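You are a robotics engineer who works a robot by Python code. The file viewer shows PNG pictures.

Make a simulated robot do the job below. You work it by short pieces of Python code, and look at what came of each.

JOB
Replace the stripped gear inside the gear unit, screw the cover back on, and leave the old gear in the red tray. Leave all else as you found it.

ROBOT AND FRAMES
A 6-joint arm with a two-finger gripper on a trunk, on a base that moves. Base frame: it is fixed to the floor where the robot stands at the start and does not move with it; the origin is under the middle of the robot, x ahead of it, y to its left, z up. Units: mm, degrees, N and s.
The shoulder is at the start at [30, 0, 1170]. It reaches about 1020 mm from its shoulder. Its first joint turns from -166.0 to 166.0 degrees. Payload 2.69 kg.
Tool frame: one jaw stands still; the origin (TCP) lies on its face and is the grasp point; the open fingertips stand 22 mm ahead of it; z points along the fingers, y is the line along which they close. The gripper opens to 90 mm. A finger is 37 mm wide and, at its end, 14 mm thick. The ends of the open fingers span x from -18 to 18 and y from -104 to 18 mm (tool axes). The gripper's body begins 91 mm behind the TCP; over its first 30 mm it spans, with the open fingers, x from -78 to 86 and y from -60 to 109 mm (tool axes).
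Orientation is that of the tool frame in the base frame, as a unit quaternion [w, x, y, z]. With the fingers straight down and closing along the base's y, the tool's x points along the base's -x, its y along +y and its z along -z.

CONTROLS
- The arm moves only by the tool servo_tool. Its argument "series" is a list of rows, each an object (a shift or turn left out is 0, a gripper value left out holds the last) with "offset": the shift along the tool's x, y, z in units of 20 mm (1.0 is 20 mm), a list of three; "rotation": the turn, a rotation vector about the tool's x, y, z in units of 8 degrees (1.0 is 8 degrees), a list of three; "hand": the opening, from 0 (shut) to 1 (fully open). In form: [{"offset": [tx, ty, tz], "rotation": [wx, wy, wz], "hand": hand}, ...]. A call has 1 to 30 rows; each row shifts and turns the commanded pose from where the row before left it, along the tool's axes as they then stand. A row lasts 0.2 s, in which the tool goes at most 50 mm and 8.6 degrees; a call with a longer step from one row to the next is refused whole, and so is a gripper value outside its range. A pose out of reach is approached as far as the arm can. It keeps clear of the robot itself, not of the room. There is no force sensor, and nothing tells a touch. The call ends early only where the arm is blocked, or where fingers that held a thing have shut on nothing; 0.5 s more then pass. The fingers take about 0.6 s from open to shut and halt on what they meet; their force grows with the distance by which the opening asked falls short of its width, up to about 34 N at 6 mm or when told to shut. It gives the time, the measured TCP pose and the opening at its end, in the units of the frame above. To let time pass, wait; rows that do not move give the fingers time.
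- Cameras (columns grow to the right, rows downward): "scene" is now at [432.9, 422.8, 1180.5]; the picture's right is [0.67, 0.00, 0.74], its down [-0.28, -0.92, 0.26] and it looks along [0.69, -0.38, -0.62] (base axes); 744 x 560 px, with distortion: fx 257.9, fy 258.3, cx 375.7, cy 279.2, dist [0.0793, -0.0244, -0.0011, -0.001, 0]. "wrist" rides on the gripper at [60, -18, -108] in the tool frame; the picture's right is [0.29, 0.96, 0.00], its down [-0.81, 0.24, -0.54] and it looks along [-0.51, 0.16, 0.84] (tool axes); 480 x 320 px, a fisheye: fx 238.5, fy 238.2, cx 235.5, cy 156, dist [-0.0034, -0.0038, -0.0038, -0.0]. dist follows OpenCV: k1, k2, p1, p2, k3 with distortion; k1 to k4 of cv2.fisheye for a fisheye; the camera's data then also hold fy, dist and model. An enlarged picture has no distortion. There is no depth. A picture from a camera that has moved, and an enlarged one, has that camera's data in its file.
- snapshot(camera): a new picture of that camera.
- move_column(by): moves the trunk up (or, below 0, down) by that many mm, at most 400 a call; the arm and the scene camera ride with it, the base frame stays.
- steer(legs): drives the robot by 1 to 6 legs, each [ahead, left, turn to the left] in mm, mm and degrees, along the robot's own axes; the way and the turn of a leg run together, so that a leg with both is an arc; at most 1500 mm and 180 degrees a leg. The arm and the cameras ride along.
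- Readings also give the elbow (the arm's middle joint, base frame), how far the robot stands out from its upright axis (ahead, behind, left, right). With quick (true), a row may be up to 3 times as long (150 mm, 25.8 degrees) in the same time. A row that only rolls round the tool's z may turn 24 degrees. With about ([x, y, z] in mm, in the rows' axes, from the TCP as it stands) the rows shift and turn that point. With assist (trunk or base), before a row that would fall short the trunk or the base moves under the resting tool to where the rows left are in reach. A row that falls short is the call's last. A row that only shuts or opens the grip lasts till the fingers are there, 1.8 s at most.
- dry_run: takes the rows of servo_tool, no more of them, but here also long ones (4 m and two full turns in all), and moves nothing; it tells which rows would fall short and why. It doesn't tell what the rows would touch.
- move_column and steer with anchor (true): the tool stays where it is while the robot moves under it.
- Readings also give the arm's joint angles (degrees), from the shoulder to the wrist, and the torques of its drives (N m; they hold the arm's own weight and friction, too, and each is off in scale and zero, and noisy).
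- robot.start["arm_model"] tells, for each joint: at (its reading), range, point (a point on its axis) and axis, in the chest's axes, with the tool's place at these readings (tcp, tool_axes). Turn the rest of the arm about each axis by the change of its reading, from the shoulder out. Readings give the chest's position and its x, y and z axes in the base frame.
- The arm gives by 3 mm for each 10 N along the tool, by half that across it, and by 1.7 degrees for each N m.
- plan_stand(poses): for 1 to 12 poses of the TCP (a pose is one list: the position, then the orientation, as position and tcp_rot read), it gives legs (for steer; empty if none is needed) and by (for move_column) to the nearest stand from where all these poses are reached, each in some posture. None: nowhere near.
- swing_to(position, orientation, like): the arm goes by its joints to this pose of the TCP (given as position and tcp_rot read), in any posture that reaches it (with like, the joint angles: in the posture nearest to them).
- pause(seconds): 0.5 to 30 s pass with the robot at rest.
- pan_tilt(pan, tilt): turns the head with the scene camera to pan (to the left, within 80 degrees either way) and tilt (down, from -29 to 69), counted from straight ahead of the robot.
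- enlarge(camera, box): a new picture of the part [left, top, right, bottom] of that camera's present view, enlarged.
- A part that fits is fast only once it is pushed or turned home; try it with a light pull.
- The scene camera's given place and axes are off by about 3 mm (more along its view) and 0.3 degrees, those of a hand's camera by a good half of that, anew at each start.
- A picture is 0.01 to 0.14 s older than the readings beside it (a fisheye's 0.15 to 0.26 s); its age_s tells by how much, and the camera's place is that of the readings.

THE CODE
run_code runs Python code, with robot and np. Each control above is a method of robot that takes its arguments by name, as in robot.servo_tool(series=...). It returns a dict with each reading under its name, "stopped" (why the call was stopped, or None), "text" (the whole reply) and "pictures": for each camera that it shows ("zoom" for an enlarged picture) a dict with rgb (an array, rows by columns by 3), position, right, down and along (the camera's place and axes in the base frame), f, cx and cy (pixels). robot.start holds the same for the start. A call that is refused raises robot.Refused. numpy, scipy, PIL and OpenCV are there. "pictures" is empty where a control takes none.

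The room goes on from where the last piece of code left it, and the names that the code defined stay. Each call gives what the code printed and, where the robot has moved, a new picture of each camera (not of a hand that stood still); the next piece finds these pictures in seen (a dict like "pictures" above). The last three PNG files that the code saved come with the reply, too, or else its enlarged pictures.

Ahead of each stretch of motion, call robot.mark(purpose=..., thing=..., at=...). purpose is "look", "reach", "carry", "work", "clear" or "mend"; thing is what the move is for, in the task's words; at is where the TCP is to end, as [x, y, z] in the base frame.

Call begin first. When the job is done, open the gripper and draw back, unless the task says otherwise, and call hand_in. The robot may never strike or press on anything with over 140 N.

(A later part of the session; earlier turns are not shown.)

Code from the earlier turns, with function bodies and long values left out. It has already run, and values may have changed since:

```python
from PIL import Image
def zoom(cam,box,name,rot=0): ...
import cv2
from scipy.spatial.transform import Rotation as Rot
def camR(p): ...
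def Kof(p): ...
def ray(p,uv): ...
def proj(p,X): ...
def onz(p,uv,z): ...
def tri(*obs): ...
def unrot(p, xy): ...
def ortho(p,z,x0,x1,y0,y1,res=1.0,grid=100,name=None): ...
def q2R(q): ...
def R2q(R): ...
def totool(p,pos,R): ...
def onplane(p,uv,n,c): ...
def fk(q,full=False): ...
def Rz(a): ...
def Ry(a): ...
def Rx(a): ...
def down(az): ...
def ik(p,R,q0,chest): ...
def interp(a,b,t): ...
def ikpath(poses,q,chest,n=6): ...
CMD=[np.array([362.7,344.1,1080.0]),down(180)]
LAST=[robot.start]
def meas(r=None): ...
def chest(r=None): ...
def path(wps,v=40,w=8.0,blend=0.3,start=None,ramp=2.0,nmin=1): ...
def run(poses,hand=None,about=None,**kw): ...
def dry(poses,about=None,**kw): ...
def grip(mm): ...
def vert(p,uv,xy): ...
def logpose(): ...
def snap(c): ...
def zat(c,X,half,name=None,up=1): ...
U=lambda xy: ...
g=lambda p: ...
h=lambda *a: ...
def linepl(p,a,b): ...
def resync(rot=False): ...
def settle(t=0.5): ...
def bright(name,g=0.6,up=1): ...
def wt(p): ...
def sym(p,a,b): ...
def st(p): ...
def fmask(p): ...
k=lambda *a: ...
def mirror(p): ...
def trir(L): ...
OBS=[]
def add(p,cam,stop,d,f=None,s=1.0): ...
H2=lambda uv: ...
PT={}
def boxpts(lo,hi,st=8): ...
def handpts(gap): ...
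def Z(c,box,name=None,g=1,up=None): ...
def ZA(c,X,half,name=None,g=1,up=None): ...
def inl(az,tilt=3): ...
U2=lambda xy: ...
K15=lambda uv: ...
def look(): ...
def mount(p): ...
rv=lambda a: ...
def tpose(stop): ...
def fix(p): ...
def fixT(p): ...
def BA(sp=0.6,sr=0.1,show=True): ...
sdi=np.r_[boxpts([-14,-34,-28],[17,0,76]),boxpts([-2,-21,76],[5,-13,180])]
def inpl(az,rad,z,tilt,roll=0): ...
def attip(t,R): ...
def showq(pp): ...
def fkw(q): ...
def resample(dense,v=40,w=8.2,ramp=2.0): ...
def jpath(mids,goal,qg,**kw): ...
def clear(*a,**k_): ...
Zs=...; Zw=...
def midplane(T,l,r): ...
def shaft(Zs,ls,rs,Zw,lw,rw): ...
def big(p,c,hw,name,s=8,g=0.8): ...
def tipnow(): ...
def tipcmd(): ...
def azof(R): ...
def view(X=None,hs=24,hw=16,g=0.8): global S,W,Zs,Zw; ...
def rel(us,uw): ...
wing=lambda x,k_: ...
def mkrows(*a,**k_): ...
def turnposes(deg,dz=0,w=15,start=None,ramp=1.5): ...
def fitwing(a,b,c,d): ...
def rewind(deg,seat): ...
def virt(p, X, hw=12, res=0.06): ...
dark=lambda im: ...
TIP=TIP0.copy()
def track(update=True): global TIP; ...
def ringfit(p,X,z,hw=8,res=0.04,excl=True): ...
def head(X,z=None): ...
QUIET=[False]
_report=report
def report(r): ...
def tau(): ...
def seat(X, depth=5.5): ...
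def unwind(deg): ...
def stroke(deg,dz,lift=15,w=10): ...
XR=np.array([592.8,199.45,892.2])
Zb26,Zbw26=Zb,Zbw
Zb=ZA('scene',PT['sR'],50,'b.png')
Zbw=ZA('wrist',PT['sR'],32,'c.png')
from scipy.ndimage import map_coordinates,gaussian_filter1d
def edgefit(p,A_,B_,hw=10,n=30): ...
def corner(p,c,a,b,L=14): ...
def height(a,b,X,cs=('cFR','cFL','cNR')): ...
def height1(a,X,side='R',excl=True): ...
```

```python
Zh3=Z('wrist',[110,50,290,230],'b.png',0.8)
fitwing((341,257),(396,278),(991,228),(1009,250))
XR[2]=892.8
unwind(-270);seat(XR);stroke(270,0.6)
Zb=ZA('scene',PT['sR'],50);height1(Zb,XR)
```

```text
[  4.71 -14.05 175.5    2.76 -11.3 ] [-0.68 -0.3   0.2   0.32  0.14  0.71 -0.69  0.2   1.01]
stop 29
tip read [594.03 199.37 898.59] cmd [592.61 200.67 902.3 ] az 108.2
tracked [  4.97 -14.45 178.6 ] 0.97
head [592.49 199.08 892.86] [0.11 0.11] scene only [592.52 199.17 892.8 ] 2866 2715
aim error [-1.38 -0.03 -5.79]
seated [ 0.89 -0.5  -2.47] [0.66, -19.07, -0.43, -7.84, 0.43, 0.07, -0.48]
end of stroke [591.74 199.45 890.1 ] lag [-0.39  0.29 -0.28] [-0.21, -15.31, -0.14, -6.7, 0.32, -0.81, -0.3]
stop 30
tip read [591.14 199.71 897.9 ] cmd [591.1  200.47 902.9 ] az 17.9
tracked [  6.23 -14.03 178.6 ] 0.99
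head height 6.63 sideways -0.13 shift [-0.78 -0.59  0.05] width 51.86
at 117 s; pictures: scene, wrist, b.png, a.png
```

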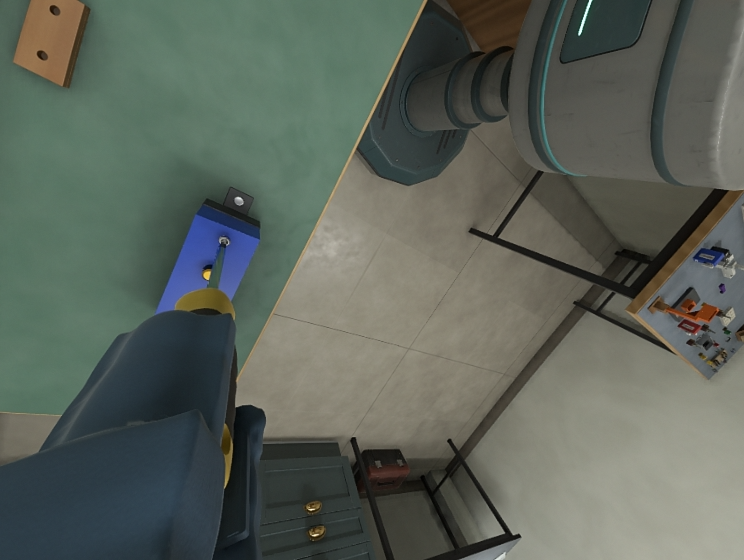

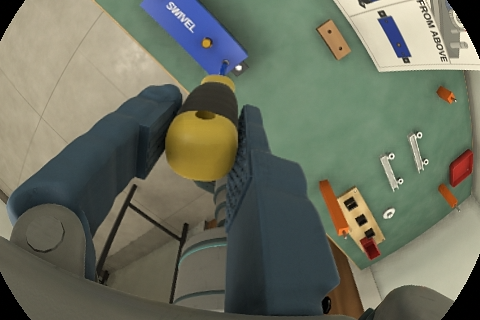

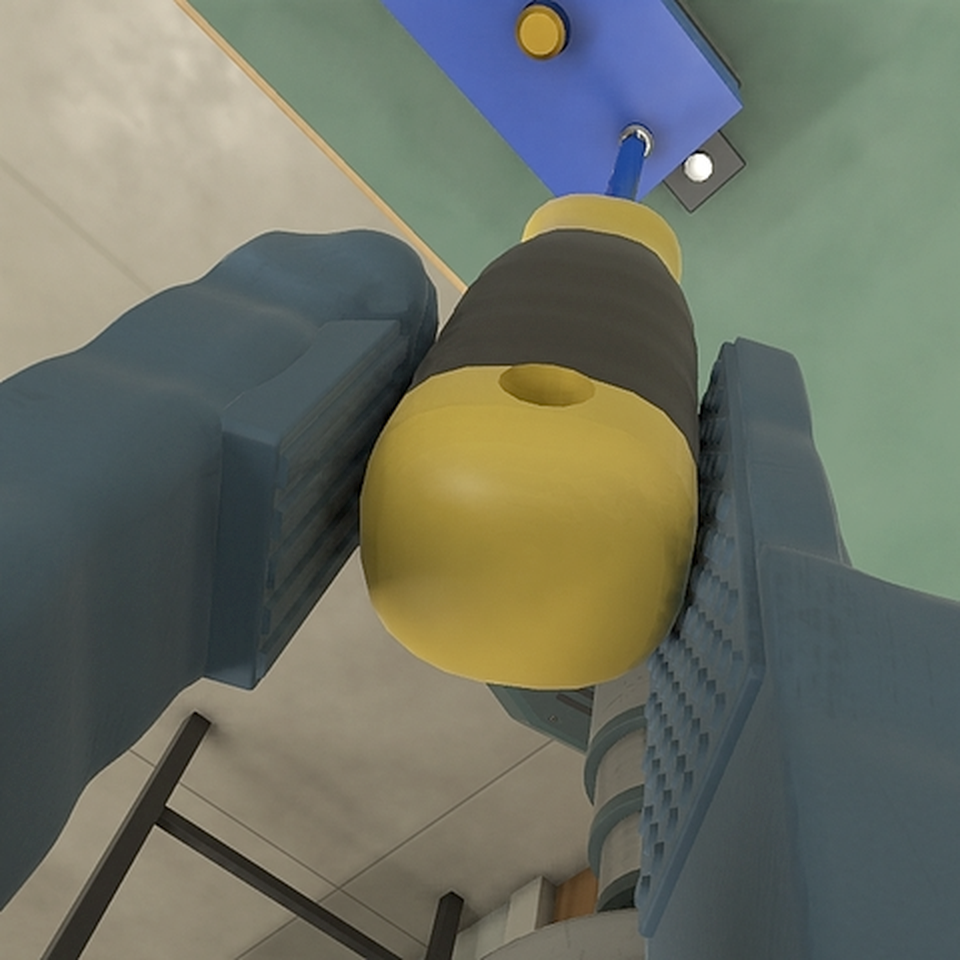

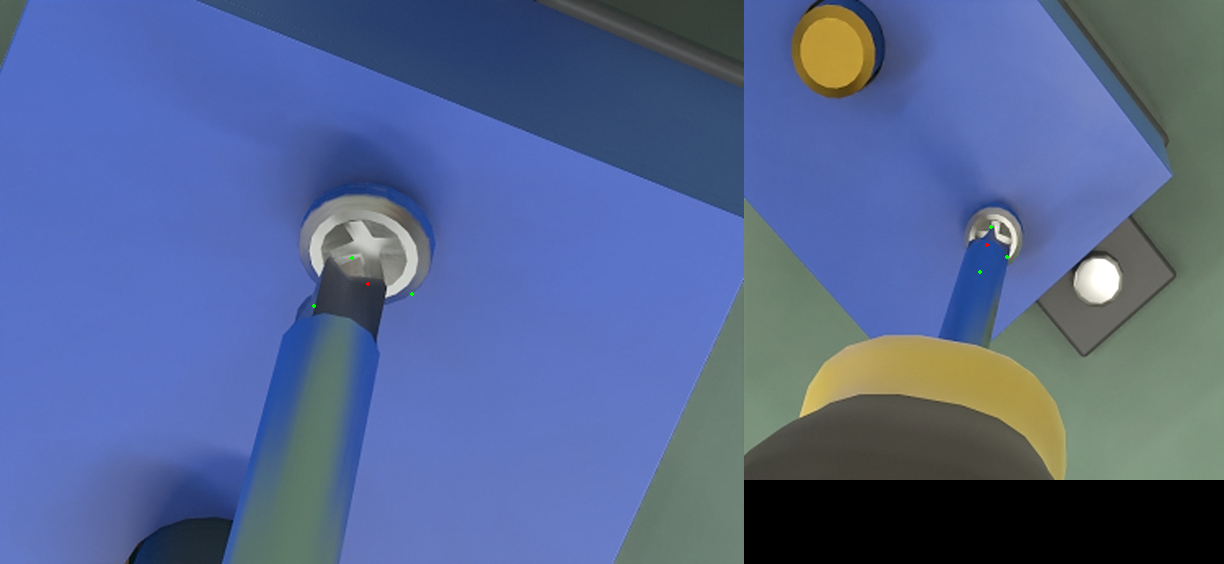

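```python
XR[2]=893.3
unwind(-270);seat(XR,4.5);stroke(270,0.6)
Zb=ZA('scene',PT['sR'],50);height1(Zb,XR)
```

```text
stop 31
tip read [594.57 199.72 899.66] cmd [592.43 200.46 902.9 ] az 108.2
tracked [  6.11 -14.27 178.6 ] 0.99
head [593.85 198.71 894.57] [0.04 0.04] scene only [593.44 198.81 893.3 ] 3103 2238
aim error [-0.94 -0.72 -6.36]
seated [ 0.38  0.31 -3.7 ] [0.82, -18.72, -0.55, -7.79, 0.24, 0.02, -0.41]
end of stroke [592.06 200.26 890.49] lag [0.32 0.17 0.06] [1.73, -18.08, -0.92, -8.54, 0.03, -0.53, -0.38]
stop 32
tip read [593.32 198.96 899.6 ] cmd [591.29 199.55 904.4 ] az 17.9
tracked [  7.37 -14.03 178.6 ] 0.99
head height 6.66 sideways 0.29 shift [0.27 0.36 0.05] width 52.04
at 131 s; pictures: scene, wrist, a.png
```

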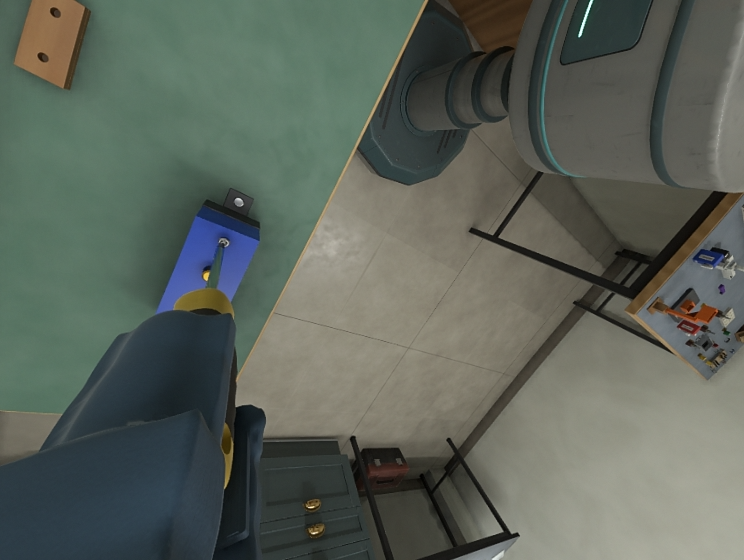

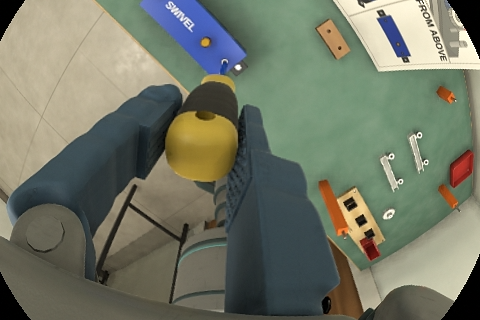

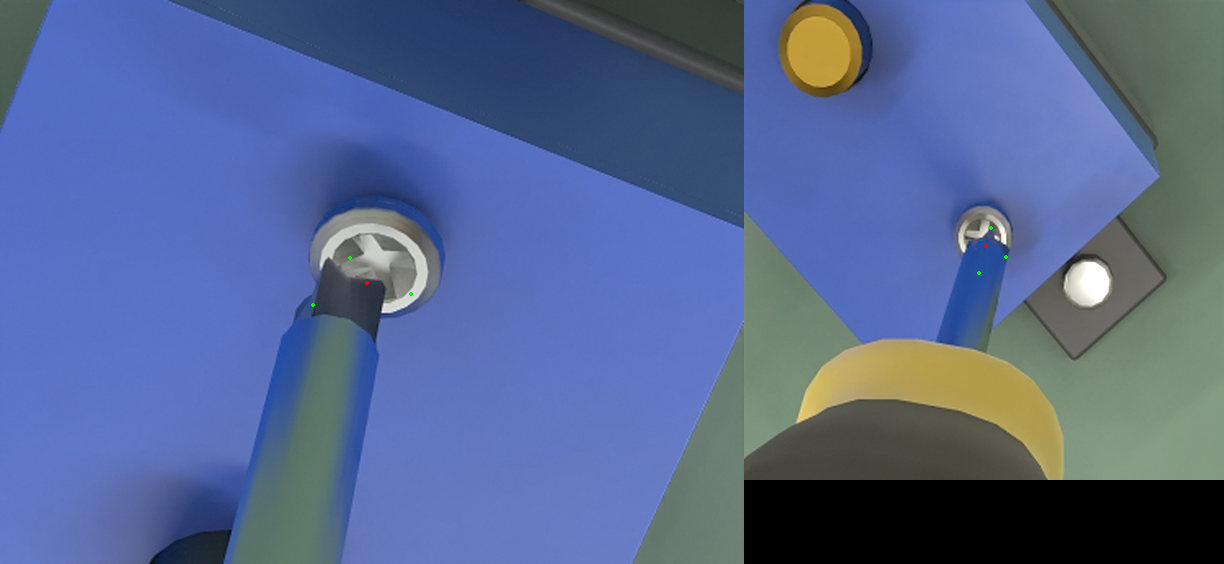

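```python
XL=PT['sL'].copy()
robot.mark(purpose="carry",thing="screwdriver, to the left cover screw",at=list(attip(XL,down(63))[0]))
def hop(goal,deg,up,w=20,v=20):
    t0=tipcmd();tp_=turnposes(deg,w=w,ramp=2);N=max(len(tp_),int(np.linalg.norm(goal-t0)/v)+4);out=[]
    for i in range(1,N+1):
        u=i/N;s=u*u*(3-2*u);t=t0+(goal-t0)*s+[0,0,up*np.sin(np.pi*u)**0.7 if i<N else 0]
        out.append(attip(t,tp_[i-1][1] if len(tp_)==N else CMD[1]@Rz(-deg*s)))
    return out
pp=hop(XL+[0,0,13],-315,14);c=clear(pp,32,sdi)
run(pp,about=TIP,quick=True);settle();view();track()
P,C=head(XL);print(LAST[0]['joint angles'])
Zb=ZA('scene',XL,50);height1(Zb,XL,'L')
ortho(fix(Zs),XL[2],XL[0]-10,XL[0]+10,XL[1]-10,XL[1]+10,0.03,grid=5,name='b.png')
```

```text
clear {'tall': (237, 0), 'short': (393, 0), 'mid': (553, 0), 'unit': (7, 17), 'sheet': (182, 14), 'table': (80.1, 17)}
stop 33
tip read [624.52 316.04 898.97] cmd [623.17 315.92 903.21] az 63.0
tracked [  7.25 -14.15 178.6 ] 0.99
head [622.72 315.88 890.99] [0.09 0.09] scene only [622.65 316.12 890.21] 3727 2849
[-40.9, 51.3, 0.0, 56.1, -0.1, 72.5, 158.2]
head height 3.99 sideways -0.3 shift [-0.22  0.35  0.02] width 51.94
at 135 s; pictures: scene, wrist, a.png, b.png
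```

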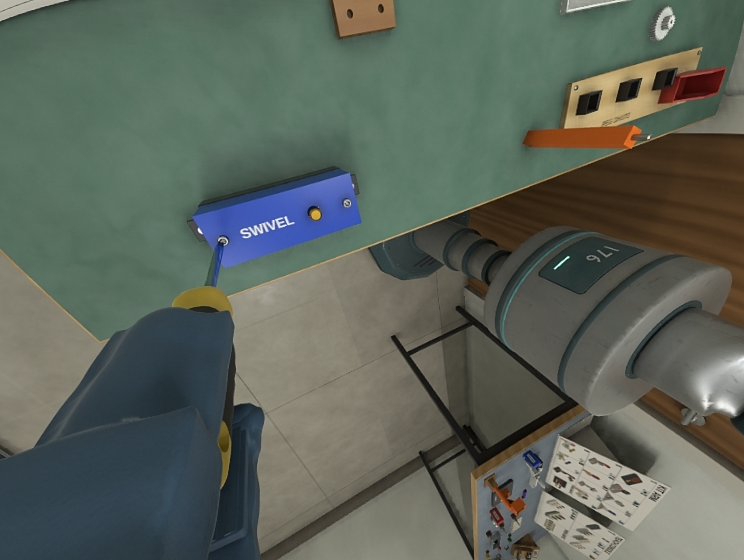

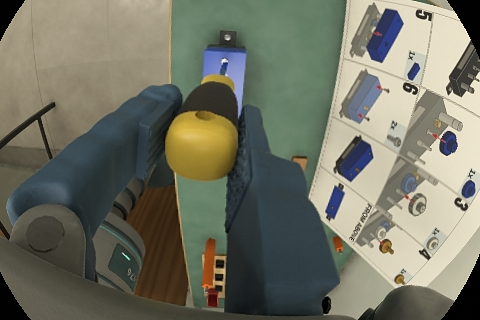

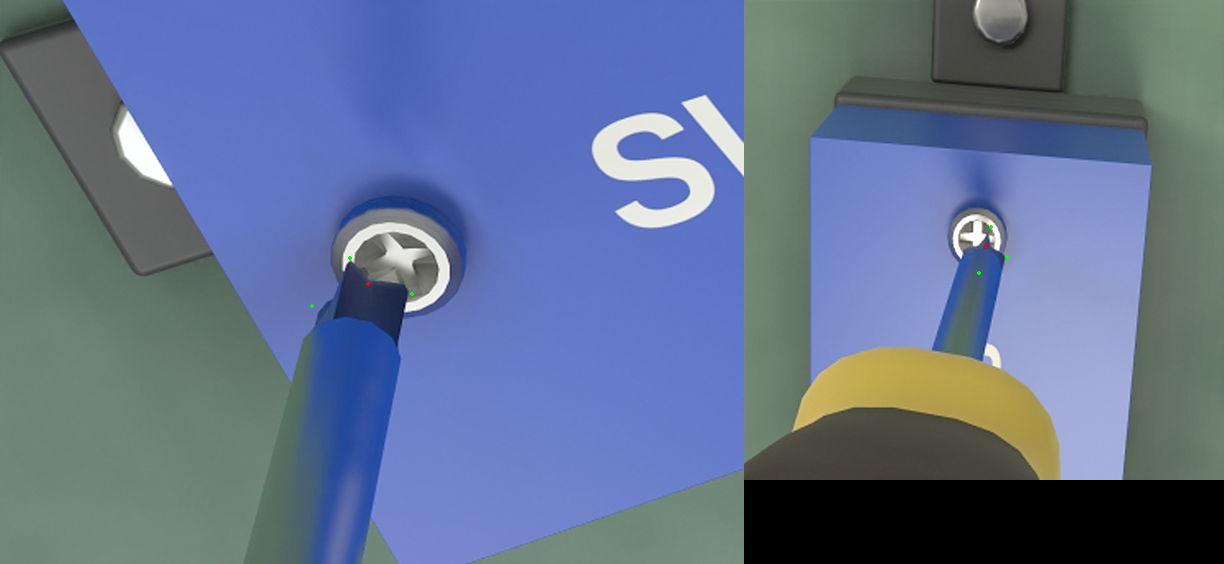

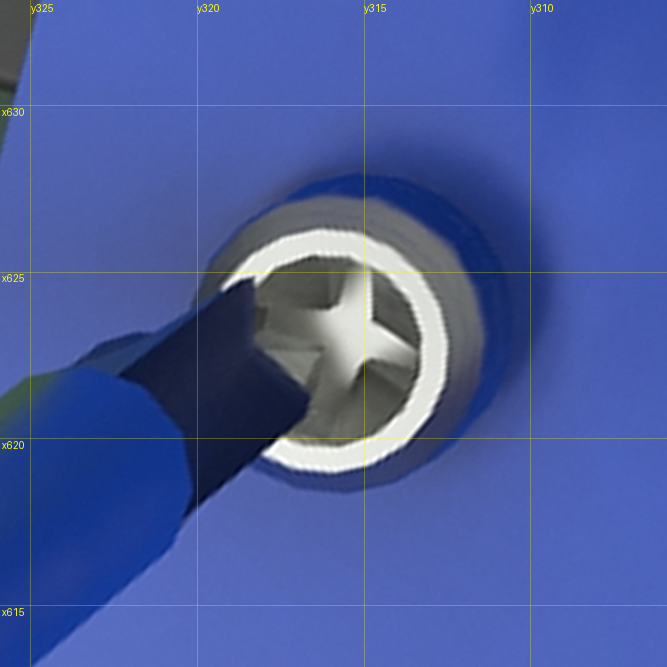

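```python
robot.mark(purpose="work",thing="left cover screw: unscrew",at=list(attip(XL,down(63))[0]))
TIPW=np.array([4.5,-15.5])
def seat(X,depth=5.5,fresh=True):
    if fresh: settle();view();track()
    P,C=head(X);d=C-tipnow();print('aim error',d)
    assert np.linalg.norm(d[:2])<6 and np.linalg.norm((P-C)[:2])<1.5
    t=tipcmd()+[d[0],d[1],0]
    run([attip(t,CMD[1])]+path([attip([t[0],t[1],X[2]-depth],CMD[1])],v=6,start=attip(t,CMD[1])))
    e=tipnow()-C;print('seated',e,tau());assert np.linalg.norm(e[:2])<2.2 and e[2]<-1.2;return e
def stroke(deg,dz,lift=15,w=10):
    global TIP
    t=tipcmd();keep=TIP.copy();TIP=TIP+np.r_[np.clip(TIPW-TIP[:2],[-1.2,-.5],[1.2,.5]),0]
    run(turnposes(deg,dz=dz,w=max(w,abs(deg)/28.5),start=attip(t,CMD[1])),about=TIP,quick=True);print('end of stroke',tipnow(),'lag',np.degrees(Rot.from_matrix(meas()[1]@CMD[1].T).as_rotvec()),tau())
    if lift: run(path([attip(tipcmd()+[0,0,lift],CMD[1])],v=8))
    settle();view();track()
XL=np.array([622.9,315.8,890.4])
seat(XL,6,False);stroke(315,0.7,lift=17)
Zb=ZA('scene',XL,50);hh=height1(Zb,XL,'L');assert hh>4.3
XL[2]+=0.7
unwind(-270);seat(XL,4.5);stroke(270,0.6,lift=16)
Zb=ZA('scene',XL,50);hh=height1(Zb,XL,'L')
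```

```text
head [622.72 315.89 890.99] [0.1 0.1] scene only [622.7  316.08 890.4 ] 3728 2849
aim error [-1.66  0.09 -8.57]
seated [-0.16 -0.79 -2.63] [1.7, -20.01, -0.93, -6.81, 0.41, -0.55, -0.39]
end of stroke [622.42 315.59 886.55] lag [ 0.19  0.26 -0.39] [1.0, -19.44, -0.91, -6.65, -0.08, -0.73, -0.43]
stop 34
tip read [622.56 314.34 896.27] cmd [621.35 315.96 902.1 ] az 17.7
tracked [  6.89 -14.21 178.6 ] 0.99
head height 3.75 sideways -0.26 shift [ 0.17 -0.73  0.02] width 51.97
Traceback (most recent call last):
  File "code81", line 19, in <module>
    Zb=ZA('scene',XL,50);hh=height1(Zb,XL,'L');assert hh>4.3
                                                      ^^^^^^
AssertionError
at 145 s; pictures: scene, wrist, a.png
```

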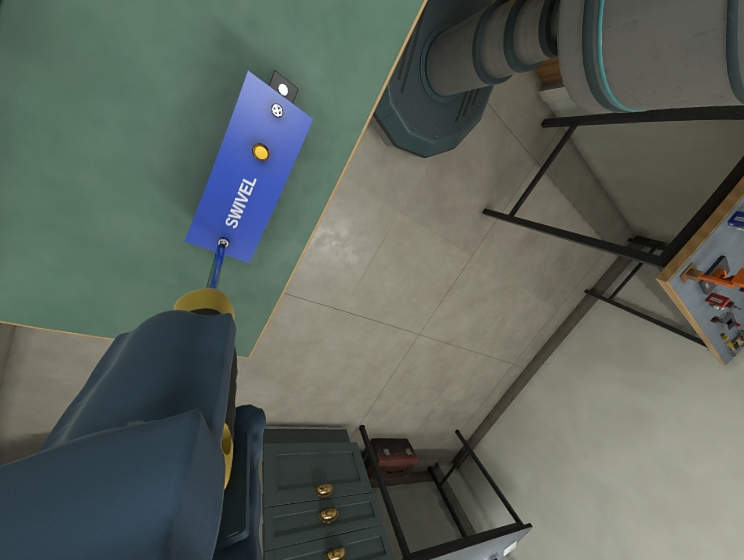

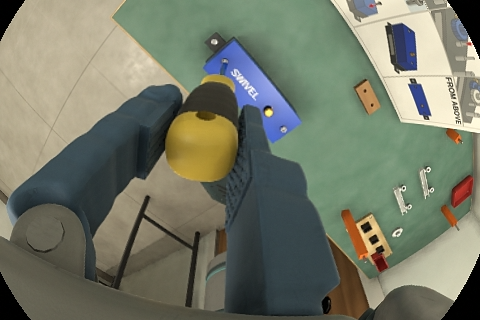

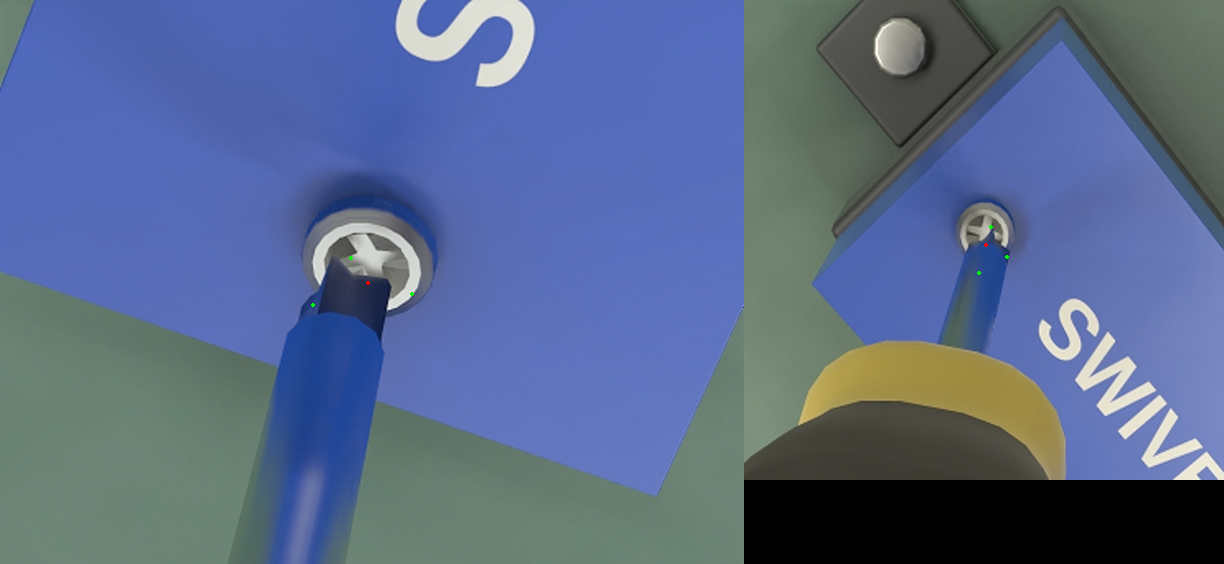

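```python
mR=(PT['cFR']+PT['cNR'])/2;mL=(PT['cFL']+PT['cNL'])/2;print(PT['sR']-mR,PT['sL']-mL)
HL=[hh];XL[2]=891.1
for i in range(3):
    unwind(-270);seat(XL,4.0);stroke(270,0.6,lift=16)
    Zb=ZA('scene',XL,50);HL.append(height1(Zb,XL,'L'));XL[2]+=0.6
    if HL[-1]-HL[-2]<0.3: break
print(HL)
```

```text
[ 3.06 11.61  3.87] [ -2.78 -11.49   3.92]
stop 35
tip read [623.96 315.57 896.3 ] cmd [622.28 315.8  902.1 ] az 108.0
tracked [  6.83 -14.39 178.6 ] 0.98
head [623.44 315.23 891.23] [0.05 0.05] scene only [623.42 315.28 891.1 ] 3136 2437
aim error [-0.38 -0.17 -5.2 ]
seated [ 0.5   0.28 -3.77] [0.44, -23.14, -0.62, -7.4, 0.01, -0.24, -0.32]
end of stroke [622.45 315.39 888.45] lag [ 0.19  0.26 -0.39] [1.92, -21.88, -0.08, -9.26, -0.12, -0.44, -0.33]
stop 36
tip read [623.72 313.24 897.07] cmd [621.74 315.51 903.7 ] az 17.6
tracked [  5.75 -14.81 178.6 ] 0.99
head height 3.67 sideways -0.19 shift [ 0.34 -0.91  0.02] width 51.86
[np.float64(3.7505158150519815), np.float64(3.6737678254768316)]
at 158 s; pictures: scene, wrist, a.png
```

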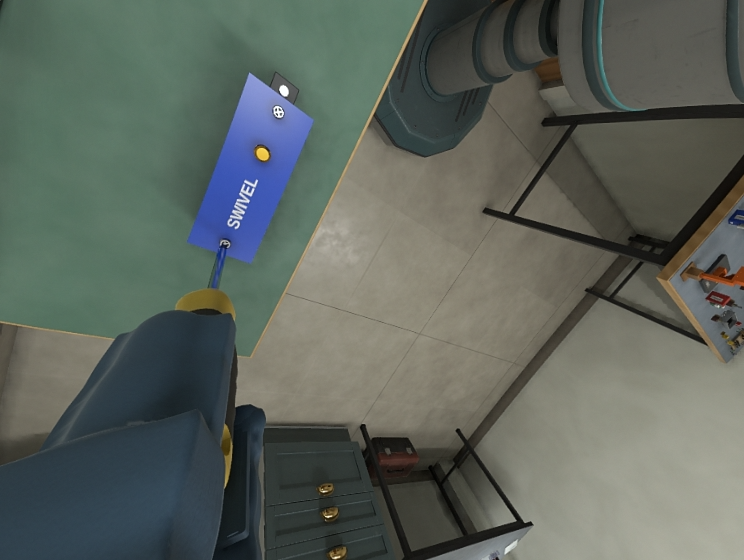

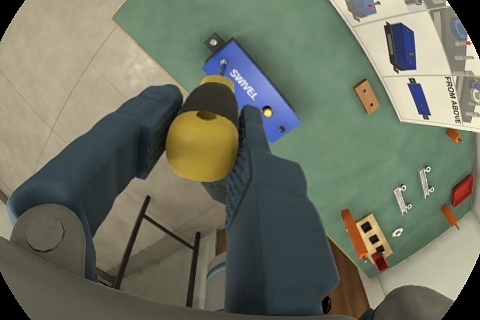

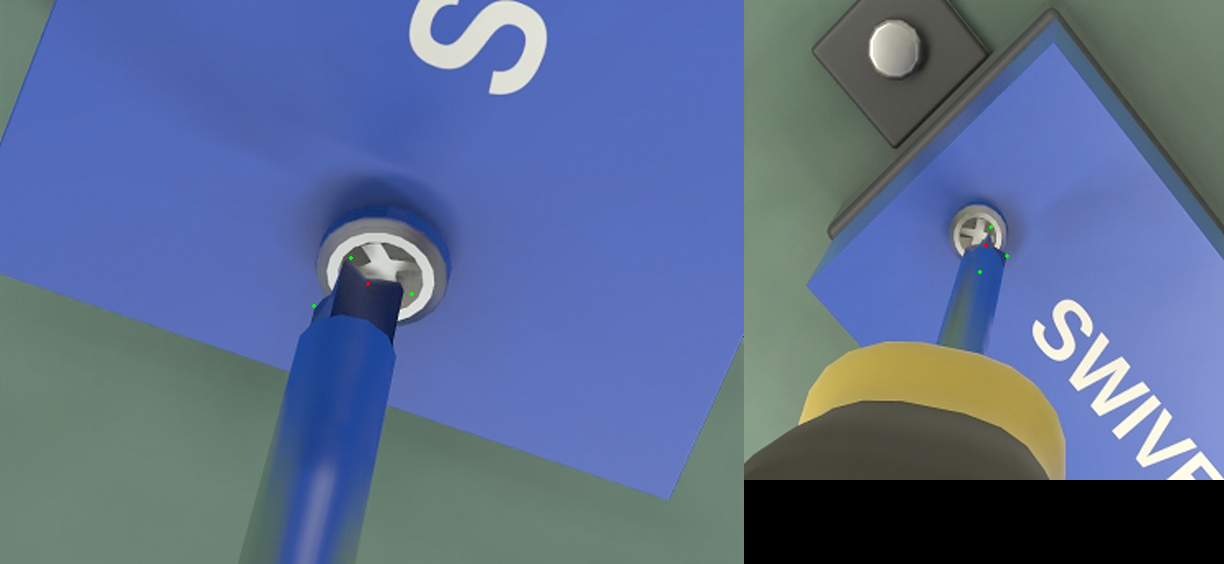

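```python
Zbw=ZA('wrist',XL,32,'c.png');Image.fromarray(Zb['rgb']).save('b.png')
height(Zb,Zbw,XL,('cNL','cNR','cFL'));height(Zb,Zbw,XL,('cFL','cFR','cNL'));height(Zs,Zw,XL,('cNL','cNR','cFL'));head(XL)
```

```text
head - corner [ 22.24 -19.04   6.88] [0.27 0.27] [0.18 0.18] orig [ 22.38 -17.82   3.95]
head - corner [-28.52  -6.79   7.91] [0.34 0.34] [0.18 0.18] orig [-27.94  -5.15   3.9 ]
head - corner [ 21.92 -18.92   4.46] [0.04 0.04] [0.18 0.18] orig [ 22.38 -17.82   3.95]
head [623.07 314.59 891.55] [0.18 0.18] scene only [623.22 314.44 891.7 ] 3188 2369
at 158 s; pictures: c.png, b.png
```

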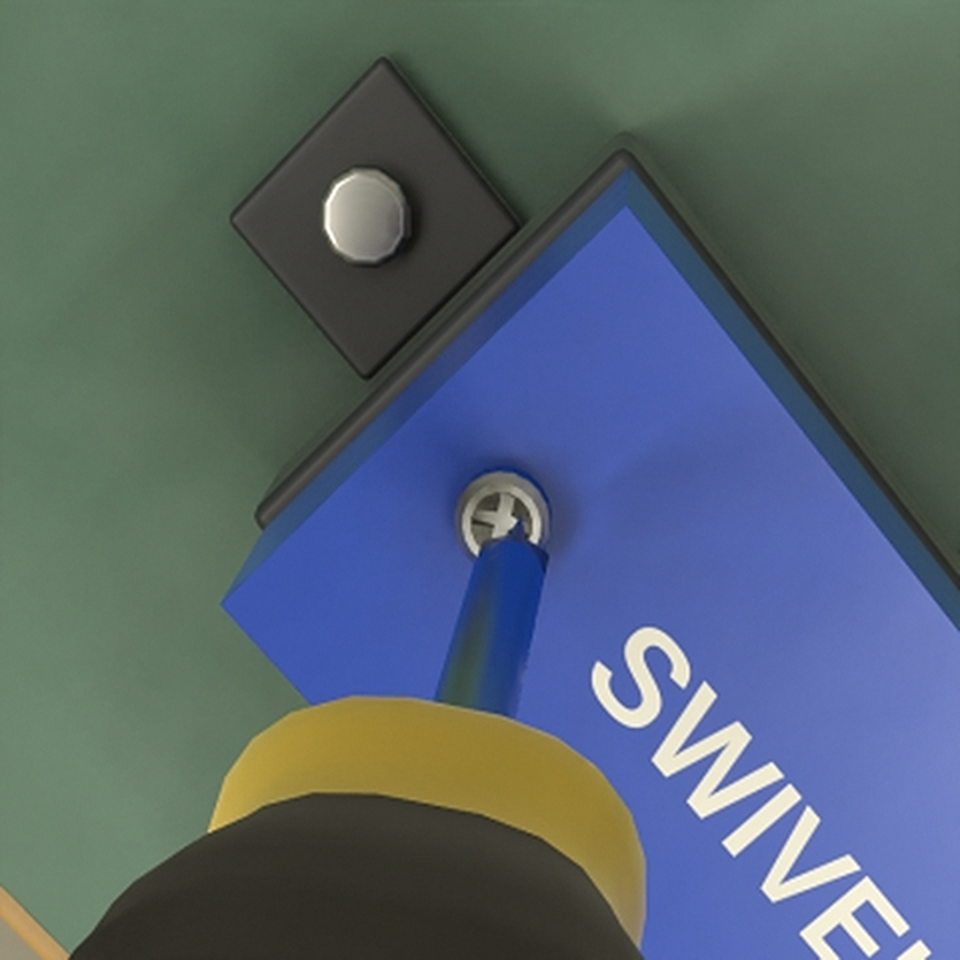

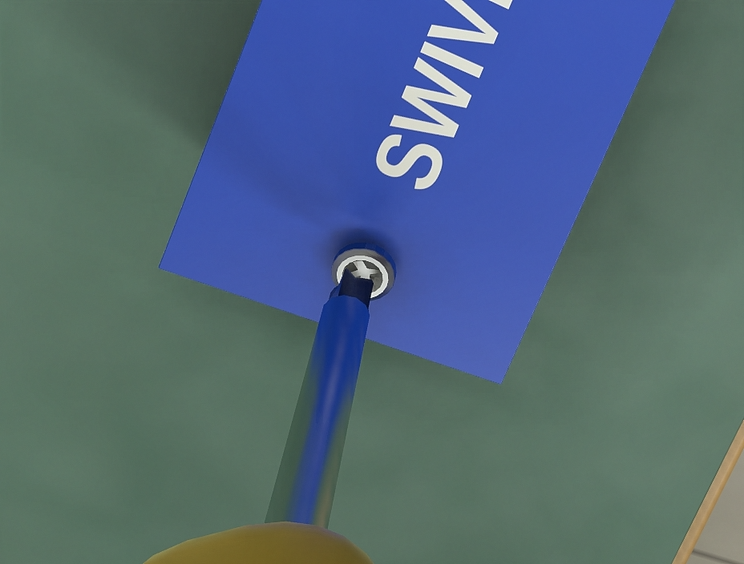

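```python
REC=[(Zs,Zw)]
for i in range(2):
    unwind(-270);seat(XL,4.0);stroke(270,0.6,lift=16)
    XL[2]+=0.6;head(XL);height(Zs,Zw,XL,('cNL','cNR','cFL'));REC.append((Zs,Zw))
    Zb=ZA('scene',XL,50);HL.append(height1(Zb,XL,'L'))
```

```text
stop 37
tip read [624.71 314.4  897.71] cmd [621.88 315.48 903.7 ] az 107.7
tracked [  5.75 -14.93 178.6 ] 0.98
head [624.81 314.73 892.21] [0.05 0.05] scene only [624.66 314.8  891.7 ] 3304 2564
aim error [ 0.06  0.44 -6.01]
seated [-0.95  1.48 -3.52] [2.05, -23.28, -0.29, -8.59, 0.02, -0.47, -0.35]
end of stroke [622.44 316.17 888.69] lag [ 0.25  0.62 -0.39] [0.96, -20.76, -0.31, -7.48, -0.12, -0.83, -0.38]
stop 38
tip read [624.05 315.62 897.06] cmd [621.83 315.88 904.3 ] az 17.5
tracked [  4.73 -14.87 178.6 ] 0.98
head [622.62 315.31 892.  ] [0.15 0.15] scene only [622.74 315.12 892.3 ] 3471 1411
head - corner [ 22.07 -18.13   5.69] [0.19 0.19] [0.15 0.15] orig [ 22.38 -17.82   3.95]
head height 5.26 sideways -0.26 shift [-0.13 -0.62  0.02] width 51.95
stop 39
tip read [624.87 315.   897.49] cmd [622.18 315.4  904.3 ] az 107.7
tracked [  4.73 -15.05 178.6 ] 0.96
head [622.98 315.06 890.74] [0.12 0.12] scene only [623.46 314.88 892.3 ] 2923 2843
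aim error [-1.24 -0.06 -5.19]
seated [-0.11  0.96 -3.19] [1.65, -22.09, 0.17, -7.44, 0.14, -0.01, -0.36]
end of stroke [621.43 315.68 889.49] lag [ 0.3   0.28 -0.39] [0.92, -20.0, -0.64, -6.87, 0.05, -0.68, -0.27]
stop 40
tip read [621.76 315.83 897.33] cmd [620.76 315.28 904.9 ] az 17.7
tracked [  5.09 -14.87 178.6 ] 0.98
head [621.6  316.98 892.83] [0.21 0.21] scene only [621.78 316.84 892.9 ] 3017 2226
head - corner [ 21.24 -17.43   7.71] [0.27 0.27] [0.21 0.21] orig [ 22.38 -17.82   3.95]
head height 6.46 sideways -0.99 shift [-0.4   0.83  0.02] width 52.18
at 184 s; pictures: scene, wrist, a.png
```

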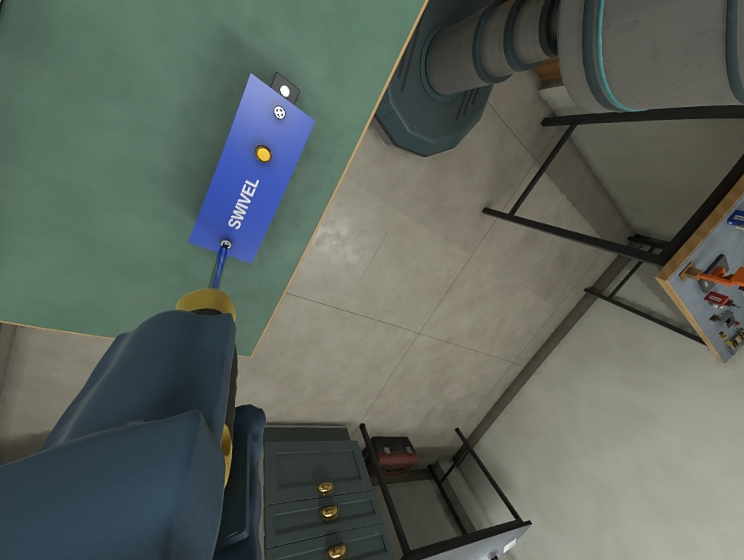

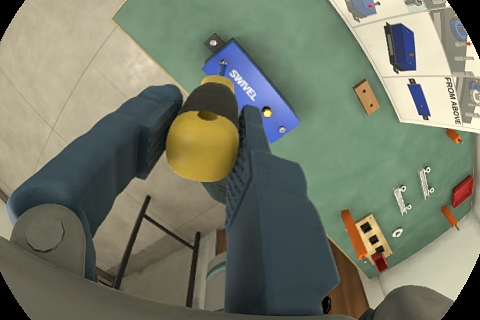

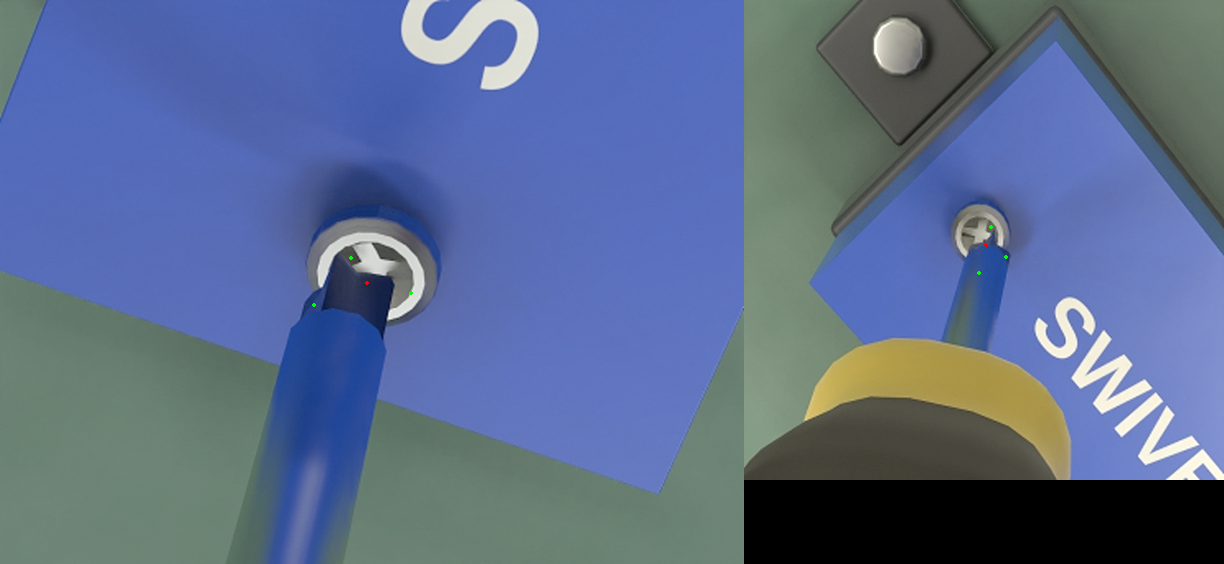

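```python
unwind(-180);seat(XL,3.5);stroke(180,0.3,lift=17)
head(XL);height(Zs,Zw,XL,('cNL','cNR','cFL'))
Zb=ZA('scene',XL,50);HL.append(height1(Zb,XL,'L'))
```

```text
stop 41
tip read [624.76 313.33 897.34] cmd [621.52 314.86 904.9 ] az 197.5
tracked [  5.09 -15.17 178.6 ] 0.96
head [622.99 315.36 893.38] [0.08 0.08] scene only [622.9  315.24 892.9 ] 3277 3097
aim error [-1.95  2.2  -4.44]
seated [ 0.09  0.31 -3.37] [1.59, -23.72, -1.32, -8.68, 0.19, 0.08, -0.47]
end of stroke [620.73 315.93 889.16] lag [-0.13  0.1  -0.51] [1.37, -19.51, -1.17, -7.59, 0.31, -0.9, -0.43]
stop 42
tip read [621.68 315.94 898.07] cmd [619.66 316.78 906.7 ] az 17.4
tracked [  6.35 -14.57 178.6 ] 0.98
head [622.98 315.44 892.1 ] [0.15 0.15] scene only [623.06 315.08 892.9 ] 3534 2338
head - corner [ 22.08 -18.16   6.46] [0.12 0.12] [0.15 0.15] orig [ 22.38 -17.82   3.95]
head height 6.21 sideways -0.25 shift [ 0.17 -0.75  0.02] width 51.76
at 195 s; pictures: scene, wrist, a.png
```

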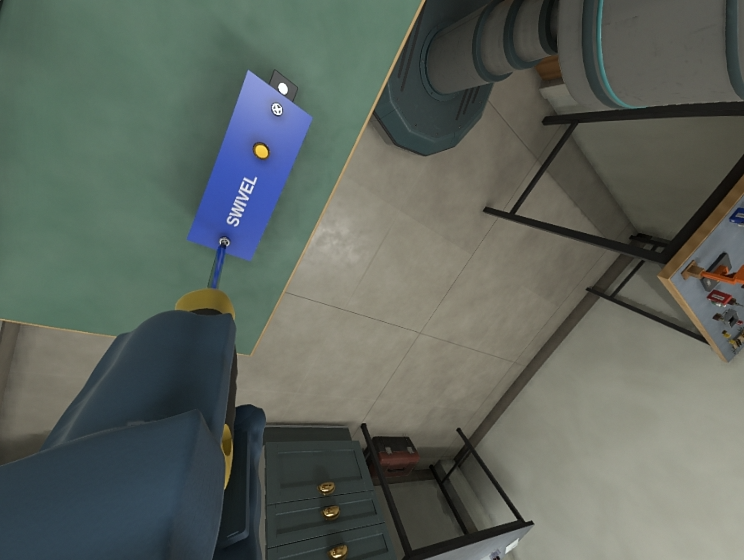

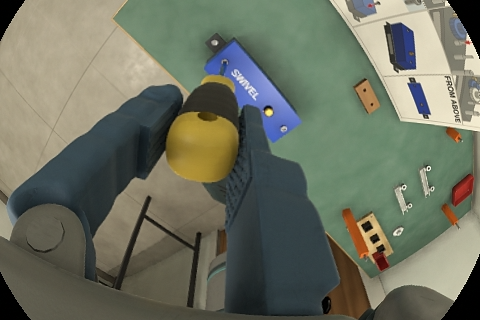

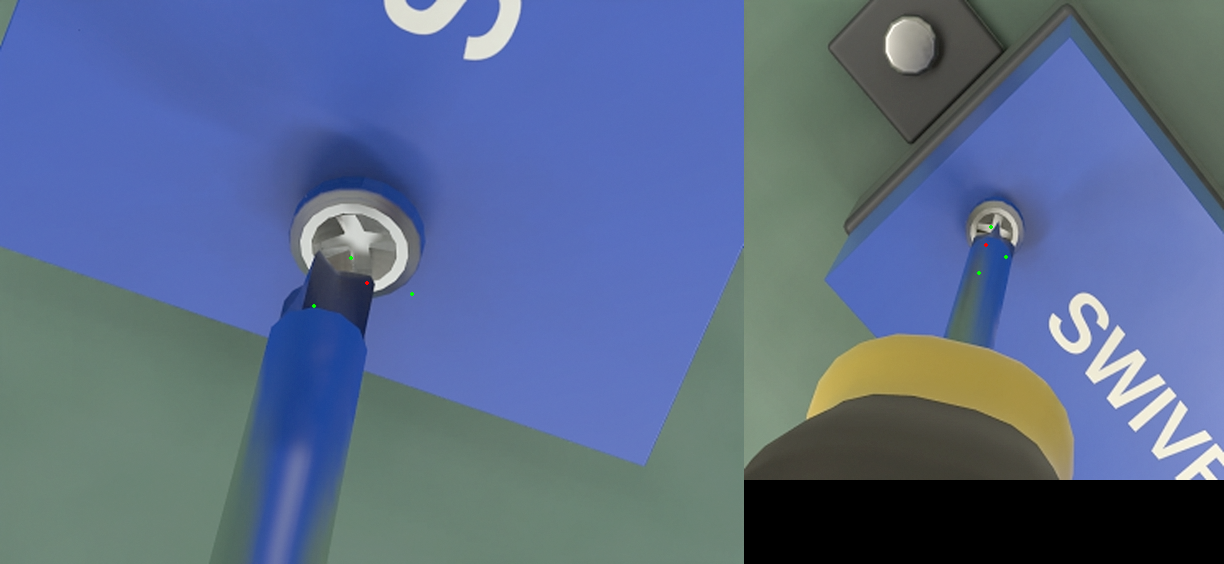

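```python
QUIET[0]=False;print(LAST[0]['joint angles'])
Ri2=inl(10.3,2.8);park=np.array([470.3,68.2,840.6])
qa=ik(*attip(tipcmd()+[-3,-12,30],down(350)),LAST[0]['joint angles'],chest())[0]
q1=ik(park+[0,0,45],Ri2,[-53,74,0,137,46,-109,22],chest())[0]
M=[qa,[-35,23,0,104,0,28,-70],[-34,19,0,128,0,-14,-25],[-34,39,0,143,2,-71,5],q1]
pp=jpath(M,(park+[0,0,7],Ri2),[-53,81,0,131,46,-110,23],v=30)
print(len(pp));r=dry(pp);c=clear(pp,32,sdi);print(np.array([p_+R_@TIP for p_,R_ in pp])[:,2])
if c['unit']>=8 and 'every row' in r['text'] and c['table']>1:
    robot.mark(purpose="carry",thing="screwdriver, to the bench edge",at=list(park))
    run(pp);settle();S,W=look()
```

```text
[-41.4, 49.0, 0.0, 60.4, -0.2, 70.4, -155.7]
32
every row is in reach
clear {'tall': (88, 30), 'short': (283, 30), 'mid': (487, 30), 'unit': (14, 0), 'sheet': (98, 31), 'table': (5.2, 31)}
[910.17 917.54 925.53 934.42 946.03 956.62 965.24 971.2  974.16 974.2  971.71 967.06 960.49 954.09 949.7  947.4  947.56 950.86 958.49 968.7  967.55 956.74
 941.75 928.88 923.08 917.84 914.33 909.69 895.89 869.98 843.93 832.53]
t 201.8 stopped None pos [467.5  66.  878. ] dpos [-2.74 -2.12 -7.09] drot [ 0.    0.03 -0.65] gap 31.3
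  q [-54.4, 76.2, 0.0, 136.2, 48.7, -109.7, 23.9] tau [1.57, -21.27, -0.33, 2.05, 0.79, -1.75, -0.39] chest [68.8, -165.8, 1169.6]
t 202.6 stopped None pos [468.7  69.  839.3] dpos [-1.61  0.79 -8.3 ] drot [ 0.   -0.12 -0.64] gap 31.3
  q [-54.5, 81.8, 0.0, 131.0, 49.0, -110.2, 24.3] tau [1.04, -21.96, -0.31, 2.05, 0.83, -1.65, -0.34] chest [68.9, -165.7, 1169.5]
t 203.1 stopped None pos [468.8  69.  839.4] dpos [-1.51  0.79 -8.2 ] drot [-0.01  0.04 -0.64] gap 31.3
  q [-54.4, 81.8, 0.0, 131.1, 48.8, -110.1, 24.2] tau [1.62, -21.85, -0.86, 2.39, 0.91, -1.57, -0.41] chest [68.8, -165.8, 1169.6]
stop 43
at 203 s; pictures: scene, wrist
```

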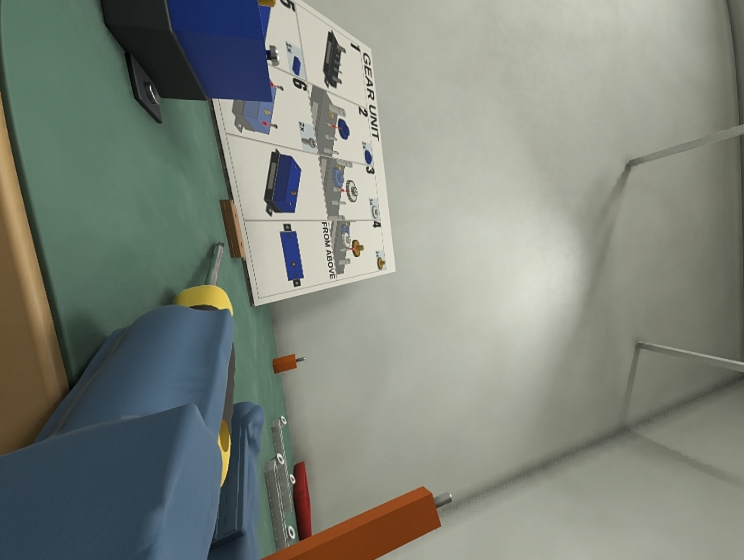

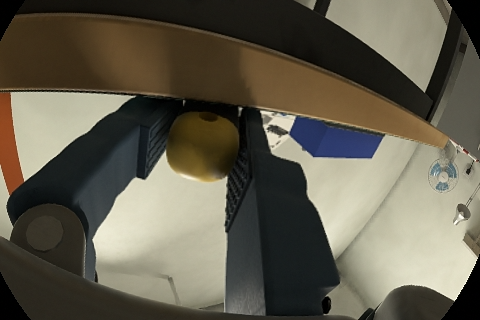

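```python
resync(True)
run([(CMD[0]+[3,0,-0.5],CMD[1]),(CMD[0]+[3.5,0,-1.8],CMD[1])])
robot.mark(purpose="clear",thing="screwdriver",at=list(CMD[0]+[0,4,45]))
grip(50)
PARK=meas()
run(path([(CMD[0]+CMD[1]@[-3,3,0],CMD[1]),(CMD[0]+CMD[1]@[-45,5,0],CMD[1])],v=[5,20]));settle();S,W=look()
```

```text
t 203.6 stopped None pos [471.6  69.3 839.3] dpos [-0.7  0.3  1.7] drot [-0.03 -0.65 -0.24] gap 31.3
  q [-53.9, 82.0, 0.0, 130.3, 48.5, -110.3, 23.5] tau [2.69, -19.95, -0.85, 0.76, 0.2, 0.0, -0.34] chest [67.1, -165.2, 1169.4]
t 204.6 stopped None pos [472.1  70.4 838.2] dpos [-0.2  1.4  0.6] drot [-0.45 -0.53 -0.15] gap 49.7
  q [-53.9, 81.9, 0.0, 130.1, 48.4, -110.1, 23.0] tau [3.43, -20.05, -0.72, 2.55, 0.81, -0.29, -0.19] chest [67.4, -164.8, 1169.3]
t 206.1 stopped None pos [474.8  73.2 883.6] dpos [ 1.14 -1.11  1.06] drot [-0.15 -0.09  0.01] gap 50.5
  q [-54.0, 74.8, 0.0, 135.8, 47.9, -108.8, 22.1] tau [0.83, -21.44, -1.08, 1.26, 0.64, -1.45, -0.55] chest [67.9, -165.6, 1170.4]
t 206.6 stopped None pos [474.9  73.3 883.5] dpos [ 1.24 -1.01  0.96] drot [-0.15 -0.18  0.  ] gap 50.5
  q [-54.0, 74.9, 0.0, 135.7, 47.9, -108.8, 22.1] tau [0.98, -20.71, -0.83, 0.93, 0.7, -1.55, -0.37] chest [67.9, -165.5, 1170.5]
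stop 44
at 207 s; pictures: scene, wrist
```

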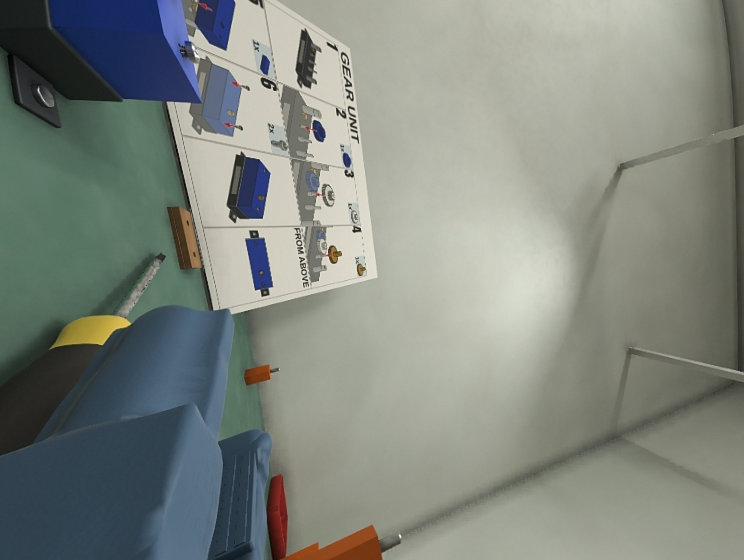

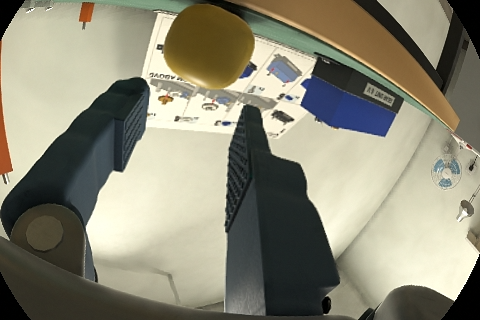

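```python
Zs=ZA('scene',PT['sR'],30,'a.png',0.8)
Zw=Z('wrist',[80,0,340,260],'b.png',0.7)
```

```text
at 207 s; pictures: a.png, b.png
```

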